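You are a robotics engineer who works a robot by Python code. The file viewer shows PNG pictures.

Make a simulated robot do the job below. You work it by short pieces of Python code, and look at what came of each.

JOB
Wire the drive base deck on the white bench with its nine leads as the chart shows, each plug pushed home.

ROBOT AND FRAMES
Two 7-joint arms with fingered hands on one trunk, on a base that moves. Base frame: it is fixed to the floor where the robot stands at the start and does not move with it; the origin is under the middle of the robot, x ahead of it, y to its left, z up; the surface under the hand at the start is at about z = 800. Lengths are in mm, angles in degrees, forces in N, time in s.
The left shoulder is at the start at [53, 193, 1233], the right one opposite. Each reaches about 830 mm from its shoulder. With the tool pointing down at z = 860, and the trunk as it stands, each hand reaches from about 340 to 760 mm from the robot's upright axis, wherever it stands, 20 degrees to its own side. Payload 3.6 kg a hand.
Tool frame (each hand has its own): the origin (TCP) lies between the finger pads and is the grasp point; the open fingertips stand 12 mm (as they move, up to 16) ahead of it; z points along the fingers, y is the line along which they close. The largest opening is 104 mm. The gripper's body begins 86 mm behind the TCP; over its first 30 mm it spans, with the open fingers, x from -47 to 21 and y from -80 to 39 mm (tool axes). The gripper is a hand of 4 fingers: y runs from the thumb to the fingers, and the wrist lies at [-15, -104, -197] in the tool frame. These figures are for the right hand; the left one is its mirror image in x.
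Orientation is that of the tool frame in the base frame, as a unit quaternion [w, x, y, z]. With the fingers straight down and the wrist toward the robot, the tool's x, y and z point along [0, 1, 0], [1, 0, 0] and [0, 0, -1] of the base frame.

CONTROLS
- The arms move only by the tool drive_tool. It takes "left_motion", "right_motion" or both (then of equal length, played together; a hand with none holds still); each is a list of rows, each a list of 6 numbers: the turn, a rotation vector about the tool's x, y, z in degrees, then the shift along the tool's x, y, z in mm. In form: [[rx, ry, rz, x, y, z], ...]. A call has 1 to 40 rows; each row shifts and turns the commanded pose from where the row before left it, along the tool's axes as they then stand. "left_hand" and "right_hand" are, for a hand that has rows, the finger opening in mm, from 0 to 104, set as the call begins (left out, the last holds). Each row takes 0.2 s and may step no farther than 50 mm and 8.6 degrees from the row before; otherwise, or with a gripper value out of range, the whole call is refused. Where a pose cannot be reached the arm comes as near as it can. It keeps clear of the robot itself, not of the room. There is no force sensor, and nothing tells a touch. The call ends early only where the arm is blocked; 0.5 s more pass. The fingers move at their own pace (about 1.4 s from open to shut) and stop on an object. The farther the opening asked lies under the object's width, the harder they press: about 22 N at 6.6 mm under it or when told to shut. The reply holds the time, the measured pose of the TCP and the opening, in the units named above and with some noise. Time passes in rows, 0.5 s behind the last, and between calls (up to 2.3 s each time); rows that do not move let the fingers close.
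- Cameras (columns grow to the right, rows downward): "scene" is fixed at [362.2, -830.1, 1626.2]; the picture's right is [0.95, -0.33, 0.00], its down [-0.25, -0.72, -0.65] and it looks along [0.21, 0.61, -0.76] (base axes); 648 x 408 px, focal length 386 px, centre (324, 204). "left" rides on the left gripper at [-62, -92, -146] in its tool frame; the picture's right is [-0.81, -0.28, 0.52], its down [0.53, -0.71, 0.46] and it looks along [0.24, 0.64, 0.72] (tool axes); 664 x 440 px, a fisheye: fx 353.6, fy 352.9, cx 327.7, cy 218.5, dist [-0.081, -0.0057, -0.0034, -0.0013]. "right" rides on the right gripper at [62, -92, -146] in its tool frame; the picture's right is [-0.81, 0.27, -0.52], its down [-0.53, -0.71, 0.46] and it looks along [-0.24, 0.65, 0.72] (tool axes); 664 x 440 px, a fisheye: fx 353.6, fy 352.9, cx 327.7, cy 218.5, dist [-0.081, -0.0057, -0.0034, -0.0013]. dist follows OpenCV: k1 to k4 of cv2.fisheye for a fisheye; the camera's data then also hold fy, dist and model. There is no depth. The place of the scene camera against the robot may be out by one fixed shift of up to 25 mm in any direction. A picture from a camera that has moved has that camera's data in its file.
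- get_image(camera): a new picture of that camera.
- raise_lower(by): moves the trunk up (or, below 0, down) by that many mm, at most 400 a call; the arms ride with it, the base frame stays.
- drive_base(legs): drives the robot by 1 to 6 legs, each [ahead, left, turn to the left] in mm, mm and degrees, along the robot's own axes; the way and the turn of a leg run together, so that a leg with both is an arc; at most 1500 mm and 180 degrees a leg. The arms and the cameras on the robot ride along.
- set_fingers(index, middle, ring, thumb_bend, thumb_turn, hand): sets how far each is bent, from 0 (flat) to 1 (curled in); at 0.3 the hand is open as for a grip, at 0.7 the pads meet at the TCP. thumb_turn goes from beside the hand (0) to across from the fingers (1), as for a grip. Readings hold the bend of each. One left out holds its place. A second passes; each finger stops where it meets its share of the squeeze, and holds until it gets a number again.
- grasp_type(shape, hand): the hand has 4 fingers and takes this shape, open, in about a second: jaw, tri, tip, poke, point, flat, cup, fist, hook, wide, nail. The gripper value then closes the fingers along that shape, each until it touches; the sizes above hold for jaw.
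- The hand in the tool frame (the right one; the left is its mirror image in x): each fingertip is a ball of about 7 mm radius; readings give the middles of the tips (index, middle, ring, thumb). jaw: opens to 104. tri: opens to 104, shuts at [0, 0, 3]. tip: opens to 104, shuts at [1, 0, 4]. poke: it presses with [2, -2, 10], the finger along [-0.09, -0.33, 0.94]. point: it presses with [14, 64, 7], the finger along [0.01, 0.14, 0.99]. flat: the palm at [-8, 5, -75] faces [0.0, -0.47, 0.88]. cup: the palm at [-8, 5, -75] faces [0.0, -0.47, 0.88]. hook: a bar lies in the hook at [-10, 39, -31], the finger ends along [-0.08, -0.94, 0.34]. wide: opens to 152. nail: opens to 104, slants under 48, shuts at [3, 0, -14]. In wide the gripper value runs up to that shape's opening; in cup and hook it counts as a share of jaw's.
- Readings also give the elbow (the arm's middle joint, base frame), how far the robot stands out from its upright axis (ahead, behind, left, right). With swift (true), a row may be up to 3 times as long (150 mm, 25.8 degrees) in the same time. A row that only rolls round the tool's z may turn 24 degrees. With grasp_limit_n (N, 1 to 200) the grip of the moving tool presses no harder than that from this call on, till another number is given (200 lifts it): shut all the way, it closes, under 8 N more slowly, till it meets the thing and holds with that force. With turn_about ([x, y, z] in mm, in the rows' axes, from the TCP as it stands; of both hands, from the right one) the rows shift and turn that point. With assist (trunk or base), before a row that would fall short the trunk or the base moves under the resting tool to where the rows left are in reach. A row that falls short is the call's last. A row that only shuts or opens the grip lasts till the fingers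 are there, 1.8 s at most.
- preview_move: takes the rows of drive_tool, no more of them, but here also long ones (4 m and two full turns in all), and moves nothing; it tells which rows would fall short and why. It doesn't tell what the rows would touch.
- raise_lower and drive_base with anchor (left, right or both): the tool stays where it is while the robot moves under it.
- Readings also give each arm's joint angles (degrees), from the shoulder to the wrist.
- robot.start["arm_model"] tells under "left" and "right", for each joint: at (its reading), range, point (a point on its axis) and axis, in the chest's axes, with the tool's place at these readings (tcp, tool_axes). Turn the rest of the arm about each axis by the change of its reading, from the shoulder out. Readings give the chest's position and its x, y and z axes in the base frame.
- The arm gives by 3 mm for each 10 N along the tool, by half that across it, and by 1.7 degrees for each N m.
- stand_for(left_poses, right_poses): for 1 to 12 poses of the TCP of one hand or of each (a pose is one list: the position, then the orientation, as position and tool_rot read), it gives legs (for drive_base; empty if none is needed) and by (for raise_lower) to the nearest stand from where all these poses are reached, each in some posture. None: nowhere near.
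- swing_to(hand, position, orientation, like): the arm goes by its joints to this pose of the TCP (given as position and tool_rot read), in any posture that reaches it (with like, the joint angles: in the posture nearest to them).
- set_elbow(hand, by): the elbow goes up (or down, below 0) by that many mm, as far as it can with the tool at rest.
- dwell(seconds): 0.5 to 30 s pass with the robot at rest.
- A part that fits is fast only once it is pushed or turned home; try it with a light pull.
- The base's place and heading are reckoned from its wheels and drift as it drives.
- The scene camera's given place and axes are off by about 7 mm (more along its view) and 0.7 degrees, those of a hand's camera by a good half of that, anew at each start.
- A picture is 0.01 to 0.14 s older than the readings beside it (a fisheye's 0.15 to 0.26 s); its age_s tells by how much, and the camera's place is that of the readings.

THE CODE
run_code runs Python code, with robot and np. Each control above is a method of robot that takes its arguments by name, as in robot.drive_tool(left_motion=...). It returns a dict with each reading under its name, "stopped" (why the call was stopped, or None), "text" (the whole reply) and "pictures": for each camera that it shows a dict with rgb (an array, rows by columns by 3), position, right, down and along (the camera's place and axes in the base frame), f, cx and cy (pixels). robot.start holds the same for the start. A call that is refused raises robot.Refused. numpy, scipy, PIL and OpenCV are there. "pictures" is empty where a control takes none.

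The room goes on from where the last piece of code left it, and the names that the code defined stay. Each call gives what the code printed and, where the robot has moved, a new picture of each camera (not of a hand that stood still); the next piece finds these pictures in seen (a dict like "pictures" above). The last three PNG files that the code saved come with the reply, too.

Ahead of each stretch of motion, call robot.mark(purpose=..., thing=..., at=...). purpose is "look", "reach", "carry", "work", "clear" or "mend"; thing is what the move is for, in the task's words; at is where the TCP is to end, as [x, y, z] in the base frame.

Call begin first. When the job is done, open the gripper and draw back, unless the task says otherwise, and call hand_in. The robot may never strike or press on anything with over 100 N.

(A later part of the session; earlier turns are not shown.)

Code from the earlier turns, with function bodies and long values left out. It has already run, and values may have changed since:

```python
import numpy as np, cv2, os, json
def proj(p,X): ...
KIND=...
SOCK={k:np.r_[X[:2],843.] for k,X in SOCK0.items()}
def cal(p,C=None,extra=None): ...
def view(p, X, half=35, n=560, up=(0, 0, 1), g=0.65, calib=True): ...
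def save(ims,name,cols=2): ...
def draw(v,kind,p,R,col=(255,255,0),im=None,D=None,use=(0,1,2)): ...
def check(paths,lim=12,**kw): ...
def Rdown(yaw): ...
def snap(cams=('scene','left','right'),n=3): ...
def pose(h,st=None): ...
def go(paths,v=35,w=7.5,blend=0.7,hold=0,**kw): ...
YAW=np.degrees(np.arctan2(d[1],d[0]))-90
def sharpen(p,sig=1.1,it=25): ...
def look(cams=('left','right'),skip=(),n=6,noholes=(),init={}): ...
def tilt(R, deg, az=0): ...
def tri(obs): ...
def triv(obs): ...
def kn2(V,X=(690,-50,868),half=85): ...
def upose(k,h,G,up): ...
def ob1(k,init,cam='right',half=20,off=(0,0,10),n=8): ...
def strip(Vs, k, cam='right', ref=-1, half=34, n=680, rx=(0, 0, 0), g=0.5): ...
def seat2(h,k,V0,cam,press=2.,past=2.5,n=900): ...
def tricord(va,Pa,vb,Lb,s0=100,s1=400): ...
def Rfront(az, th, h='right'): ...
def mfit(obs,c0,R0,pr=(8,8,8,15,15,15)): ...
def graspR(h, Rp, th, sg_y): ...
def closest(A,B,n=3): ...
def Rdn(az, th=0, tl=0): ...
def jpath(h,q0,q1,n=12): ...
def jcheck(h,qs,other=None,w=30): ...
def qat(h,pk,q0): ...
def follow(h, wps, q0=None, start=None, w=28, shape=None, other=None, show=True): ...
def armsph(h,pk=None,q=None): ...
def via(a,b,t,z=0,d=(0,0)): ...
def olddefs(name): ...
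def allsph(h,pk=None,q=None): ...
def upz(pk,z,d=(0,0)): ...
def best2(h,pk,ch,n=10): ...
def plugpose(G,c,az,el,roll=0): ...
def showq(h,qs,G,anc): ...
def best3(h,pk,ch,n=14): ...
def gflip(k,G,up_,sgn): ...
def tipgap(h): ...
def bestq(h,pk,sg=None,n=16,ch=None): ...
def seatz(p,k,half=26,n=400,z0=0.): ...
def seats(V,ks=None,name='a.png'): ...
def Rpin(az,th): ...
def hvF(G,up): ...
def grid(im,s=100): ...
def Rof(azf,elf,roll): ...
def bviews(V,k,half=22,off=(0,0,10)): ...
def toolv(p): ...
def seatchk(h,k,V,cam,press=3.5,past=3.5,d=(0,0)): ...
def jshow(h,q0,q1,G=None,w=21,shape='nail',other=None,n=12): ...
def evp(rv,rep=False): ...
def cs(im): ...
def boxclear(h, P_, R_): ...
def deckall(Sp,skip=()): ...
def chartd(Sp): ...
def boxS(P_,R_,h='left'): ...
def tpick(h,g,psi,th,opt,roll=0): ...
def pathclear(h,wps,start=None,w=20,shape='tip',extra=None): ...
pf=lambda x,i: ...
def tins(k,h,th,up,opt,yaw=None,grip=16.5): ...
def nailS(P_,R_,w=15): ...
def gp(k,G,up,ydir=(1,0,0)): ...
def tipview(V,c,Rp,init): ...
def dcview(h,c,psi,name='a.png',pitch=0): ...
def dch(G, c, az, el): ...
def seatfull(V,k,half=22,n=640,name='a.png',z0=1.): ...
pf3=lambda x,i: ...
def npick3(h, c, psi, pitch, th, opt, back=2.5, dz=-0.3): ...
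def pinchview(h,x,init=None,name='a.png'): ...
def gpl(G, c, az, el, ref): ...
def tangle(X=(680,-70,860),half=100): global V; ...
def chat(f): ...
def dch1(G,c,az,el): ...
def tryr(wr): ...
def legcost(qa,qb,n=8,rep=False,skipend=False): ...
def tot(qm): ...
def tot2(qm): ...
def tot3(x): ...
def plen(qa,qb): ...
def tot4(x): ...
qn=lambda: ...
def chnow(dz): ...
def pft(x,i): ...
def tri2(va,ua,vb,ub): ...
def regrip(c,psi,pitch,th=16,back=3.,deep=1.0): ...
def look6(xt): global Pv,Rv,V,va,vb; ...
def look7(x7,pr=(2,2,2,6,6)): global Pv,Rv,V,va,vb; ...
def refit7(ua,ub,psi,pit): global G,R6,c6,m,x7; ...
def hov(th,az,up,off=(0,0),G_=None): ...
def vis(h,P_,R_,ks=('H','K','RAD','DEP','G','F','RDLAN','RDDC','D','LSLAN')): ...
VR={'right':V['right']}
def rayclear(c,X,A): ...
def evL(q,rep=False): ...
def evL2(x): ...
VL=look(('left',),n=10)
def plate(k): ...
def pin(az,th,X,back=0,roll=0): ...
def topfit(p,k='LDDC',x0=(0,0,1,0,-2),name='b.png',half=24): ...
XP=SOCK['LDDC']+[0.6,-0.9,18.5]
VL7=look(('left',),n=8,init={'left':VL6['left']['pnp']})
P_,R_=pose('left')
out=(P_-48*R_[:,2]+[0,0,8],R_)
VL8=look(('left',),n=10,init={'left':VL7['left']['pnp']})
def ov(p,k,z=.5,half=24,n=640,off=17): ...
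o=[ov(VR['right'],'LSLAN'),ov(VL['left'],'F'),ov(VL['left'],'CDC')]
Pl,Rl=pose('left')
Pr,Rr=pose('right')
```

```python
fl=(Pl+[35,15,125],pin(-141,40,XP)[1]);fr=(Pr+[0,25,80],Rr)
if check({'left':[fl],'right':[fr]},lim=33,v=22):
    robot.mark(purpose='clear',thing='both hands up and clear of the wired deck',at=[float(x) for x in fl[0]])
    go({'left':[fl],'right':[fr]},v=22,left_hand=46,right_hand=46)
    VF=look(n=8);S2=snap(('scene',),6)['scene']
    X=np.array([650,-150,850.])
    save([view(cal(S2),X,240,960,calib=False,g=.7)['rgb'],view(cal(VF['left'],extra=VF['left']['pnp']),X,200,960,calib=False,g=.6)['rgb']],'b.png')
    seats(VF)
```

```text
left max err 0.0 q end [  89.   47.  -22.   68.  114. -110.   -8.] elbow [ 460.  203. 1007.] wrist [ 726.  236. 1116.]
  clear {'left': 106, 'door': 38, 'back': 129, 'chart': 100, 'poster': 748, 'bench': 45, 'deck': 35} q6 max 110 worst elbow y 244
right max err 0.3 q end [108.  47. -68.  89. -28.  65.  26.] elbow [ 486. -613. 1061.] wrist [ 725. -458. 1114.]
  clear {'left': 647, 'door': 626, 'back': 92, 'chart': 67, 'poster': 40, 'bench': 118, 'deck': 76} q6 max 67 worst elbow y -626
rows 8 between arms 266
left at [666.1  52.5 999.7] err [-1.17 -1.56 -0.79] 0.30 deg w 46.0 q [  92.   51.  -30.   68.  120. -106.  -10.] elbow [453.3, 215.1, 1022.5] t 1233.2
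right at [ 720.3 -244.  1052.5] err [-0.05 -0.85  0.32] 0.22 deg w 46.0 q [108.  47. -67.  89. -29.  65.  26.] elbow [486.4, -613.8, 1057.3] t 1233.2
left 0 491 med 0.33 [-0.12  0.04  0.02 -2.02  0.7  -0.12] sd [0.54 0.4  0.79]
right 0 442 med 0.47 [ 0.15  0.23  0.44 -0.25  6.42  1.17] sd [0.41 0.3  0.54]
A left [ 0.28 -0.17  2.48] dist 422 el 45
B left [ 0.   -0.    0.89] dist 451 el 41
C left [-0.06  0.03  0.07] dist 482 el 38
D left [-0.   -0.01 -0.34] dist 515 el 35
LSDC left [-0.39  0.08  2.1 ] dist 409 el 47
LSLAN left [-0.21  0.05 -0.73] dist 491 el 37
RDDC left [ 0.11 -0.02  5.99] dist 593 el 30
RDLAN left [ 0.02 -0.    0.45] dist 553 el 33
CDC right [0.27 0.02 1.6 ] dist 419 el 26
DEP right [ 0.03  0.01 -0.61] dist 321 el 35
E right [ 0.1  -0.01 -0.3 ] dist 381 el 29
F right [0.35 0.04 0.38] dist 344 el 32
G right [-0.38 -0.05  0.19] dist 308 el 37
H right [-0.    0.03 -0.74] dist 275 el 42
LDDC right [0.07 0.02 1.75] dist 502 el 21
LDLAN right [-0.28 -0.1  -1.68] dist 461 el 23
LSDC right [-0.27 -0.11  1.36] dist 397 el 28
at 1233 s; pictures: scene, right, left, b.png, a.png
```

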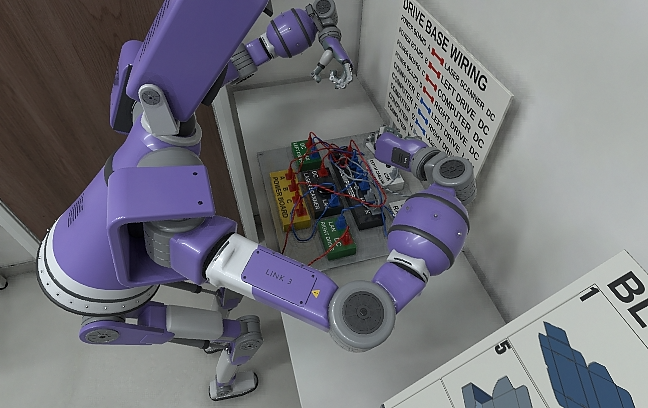

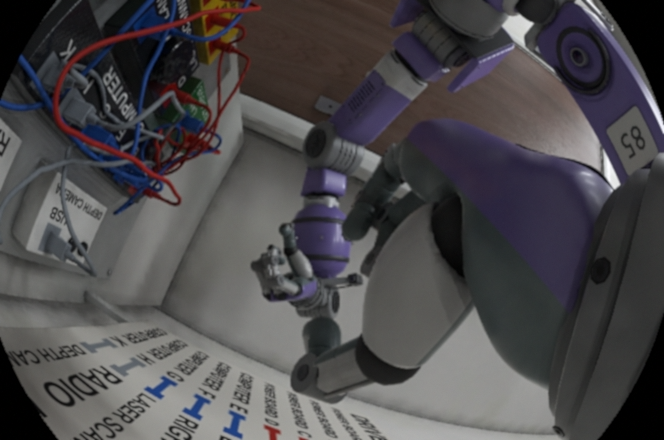

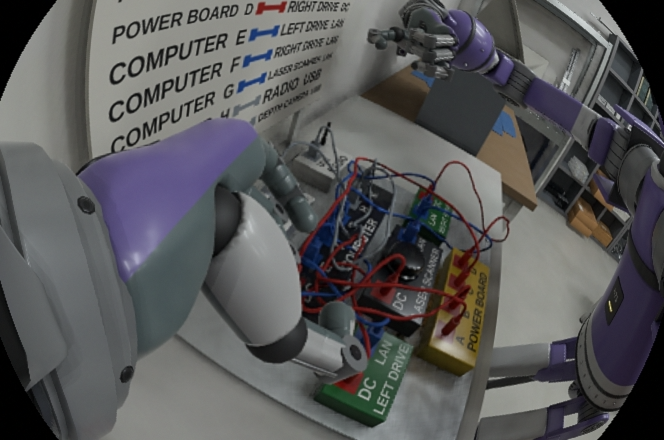

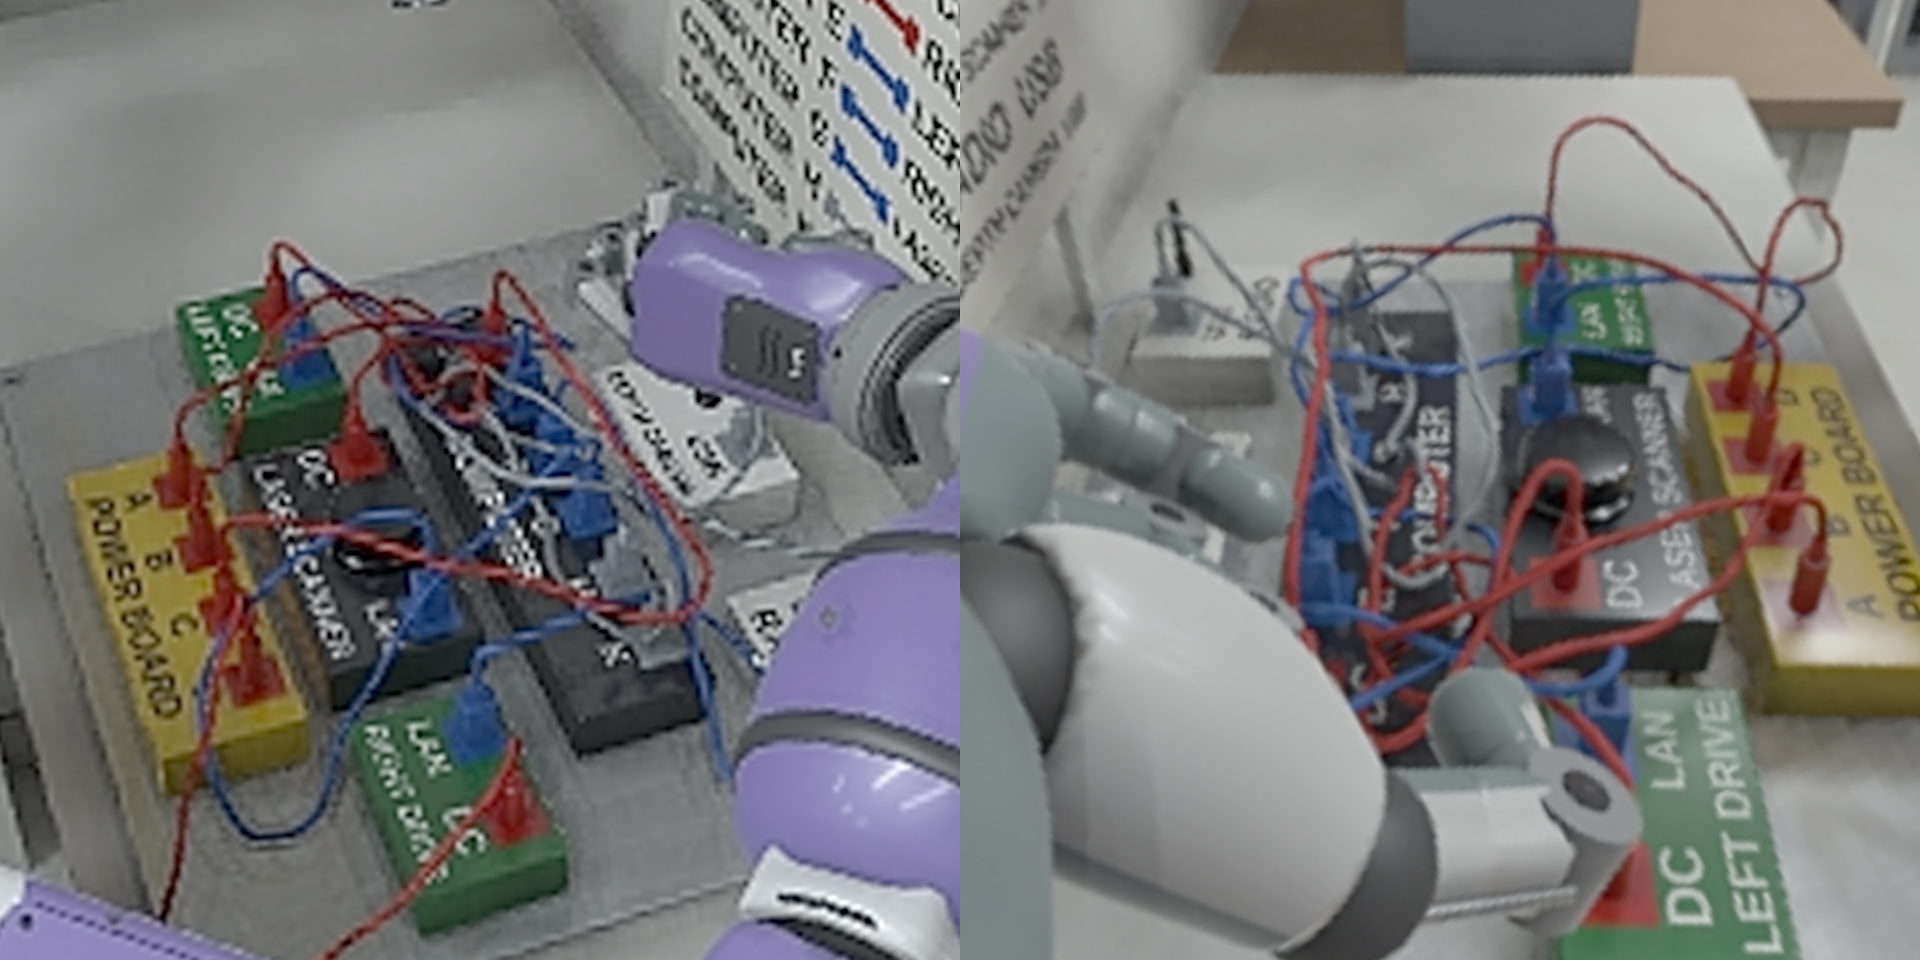

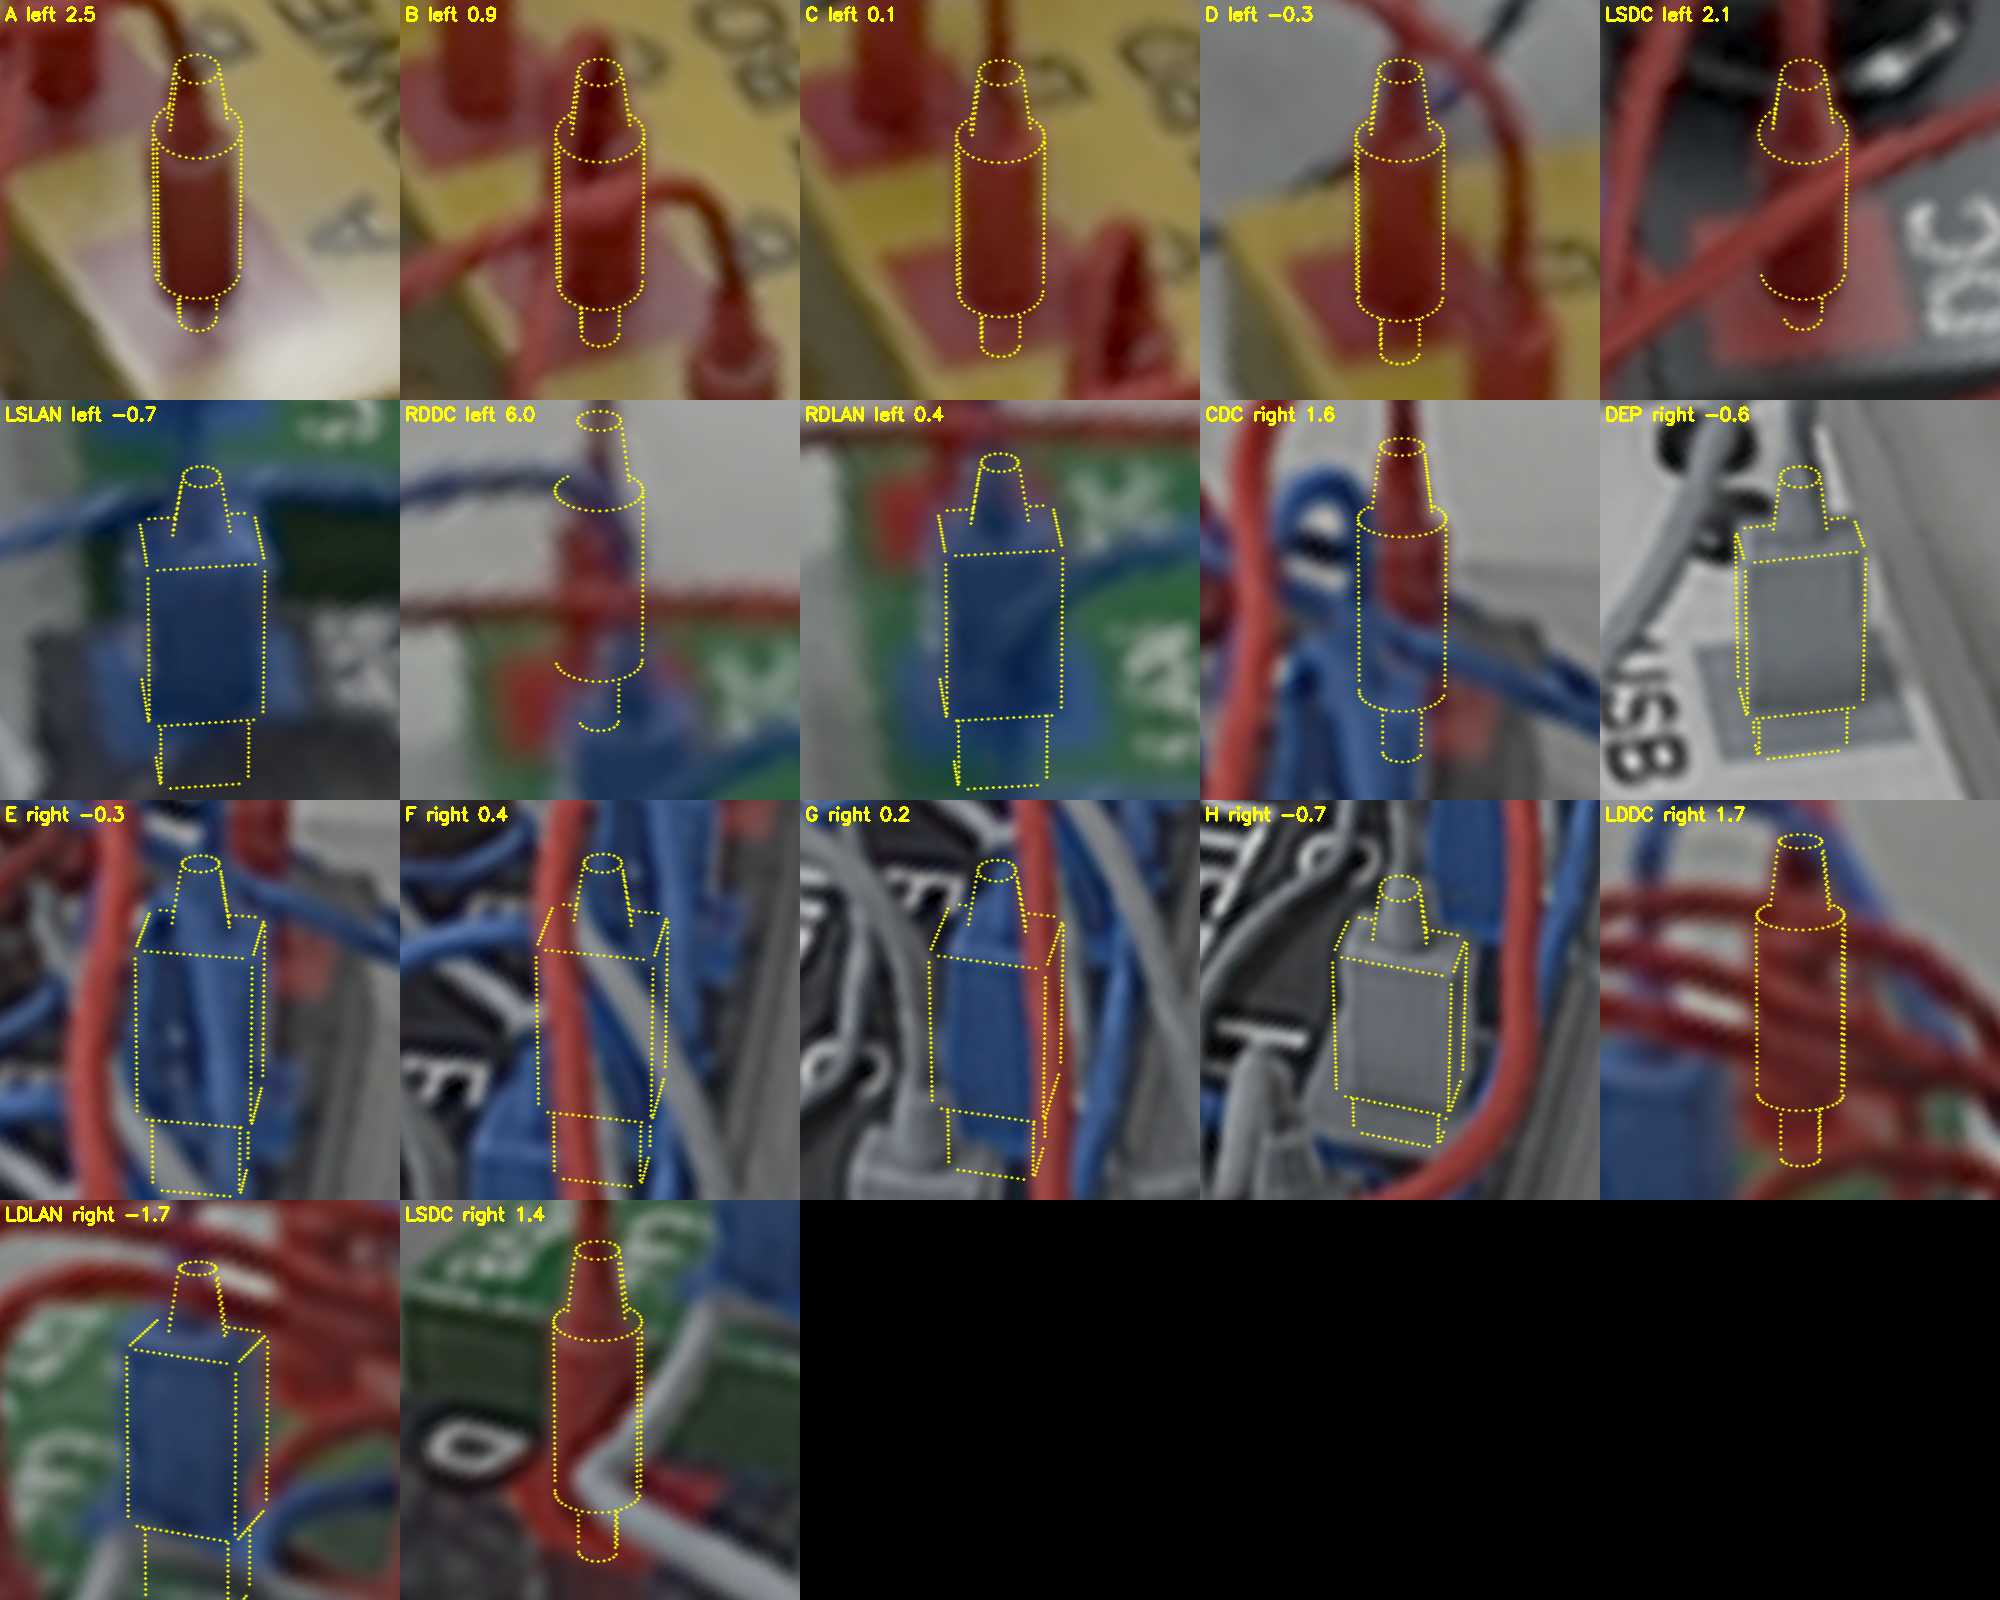

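```python
o=[ov(VF['left'],'RDDC',n=480),ov(VL['left'],'RDDC',n=480),ov(VL8['left'],'RDDC',n=480),ov(VF['left'],'A',n=480)]
save([a for a,b in o]+[b for a,b in o],'a.png',4)
```

```text
at 1233 s; pictures: a.png
```

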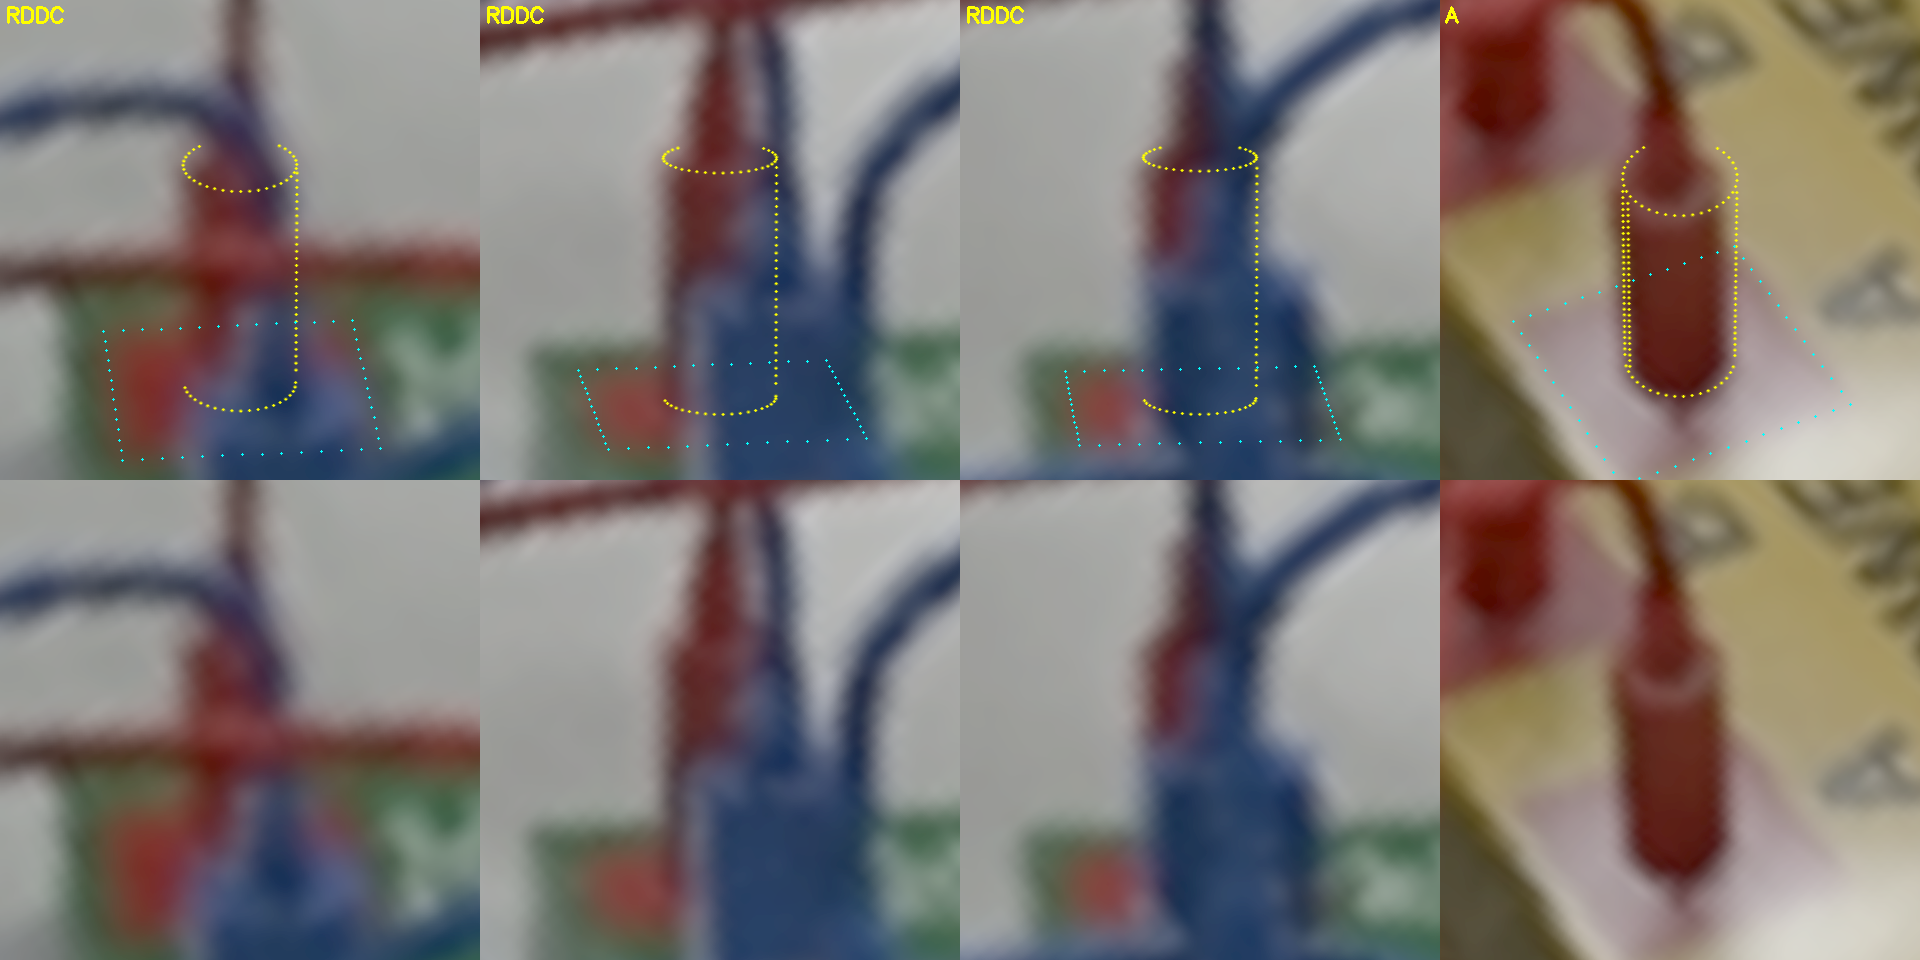

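Request:
hand_in()

```text
Handed in.
```

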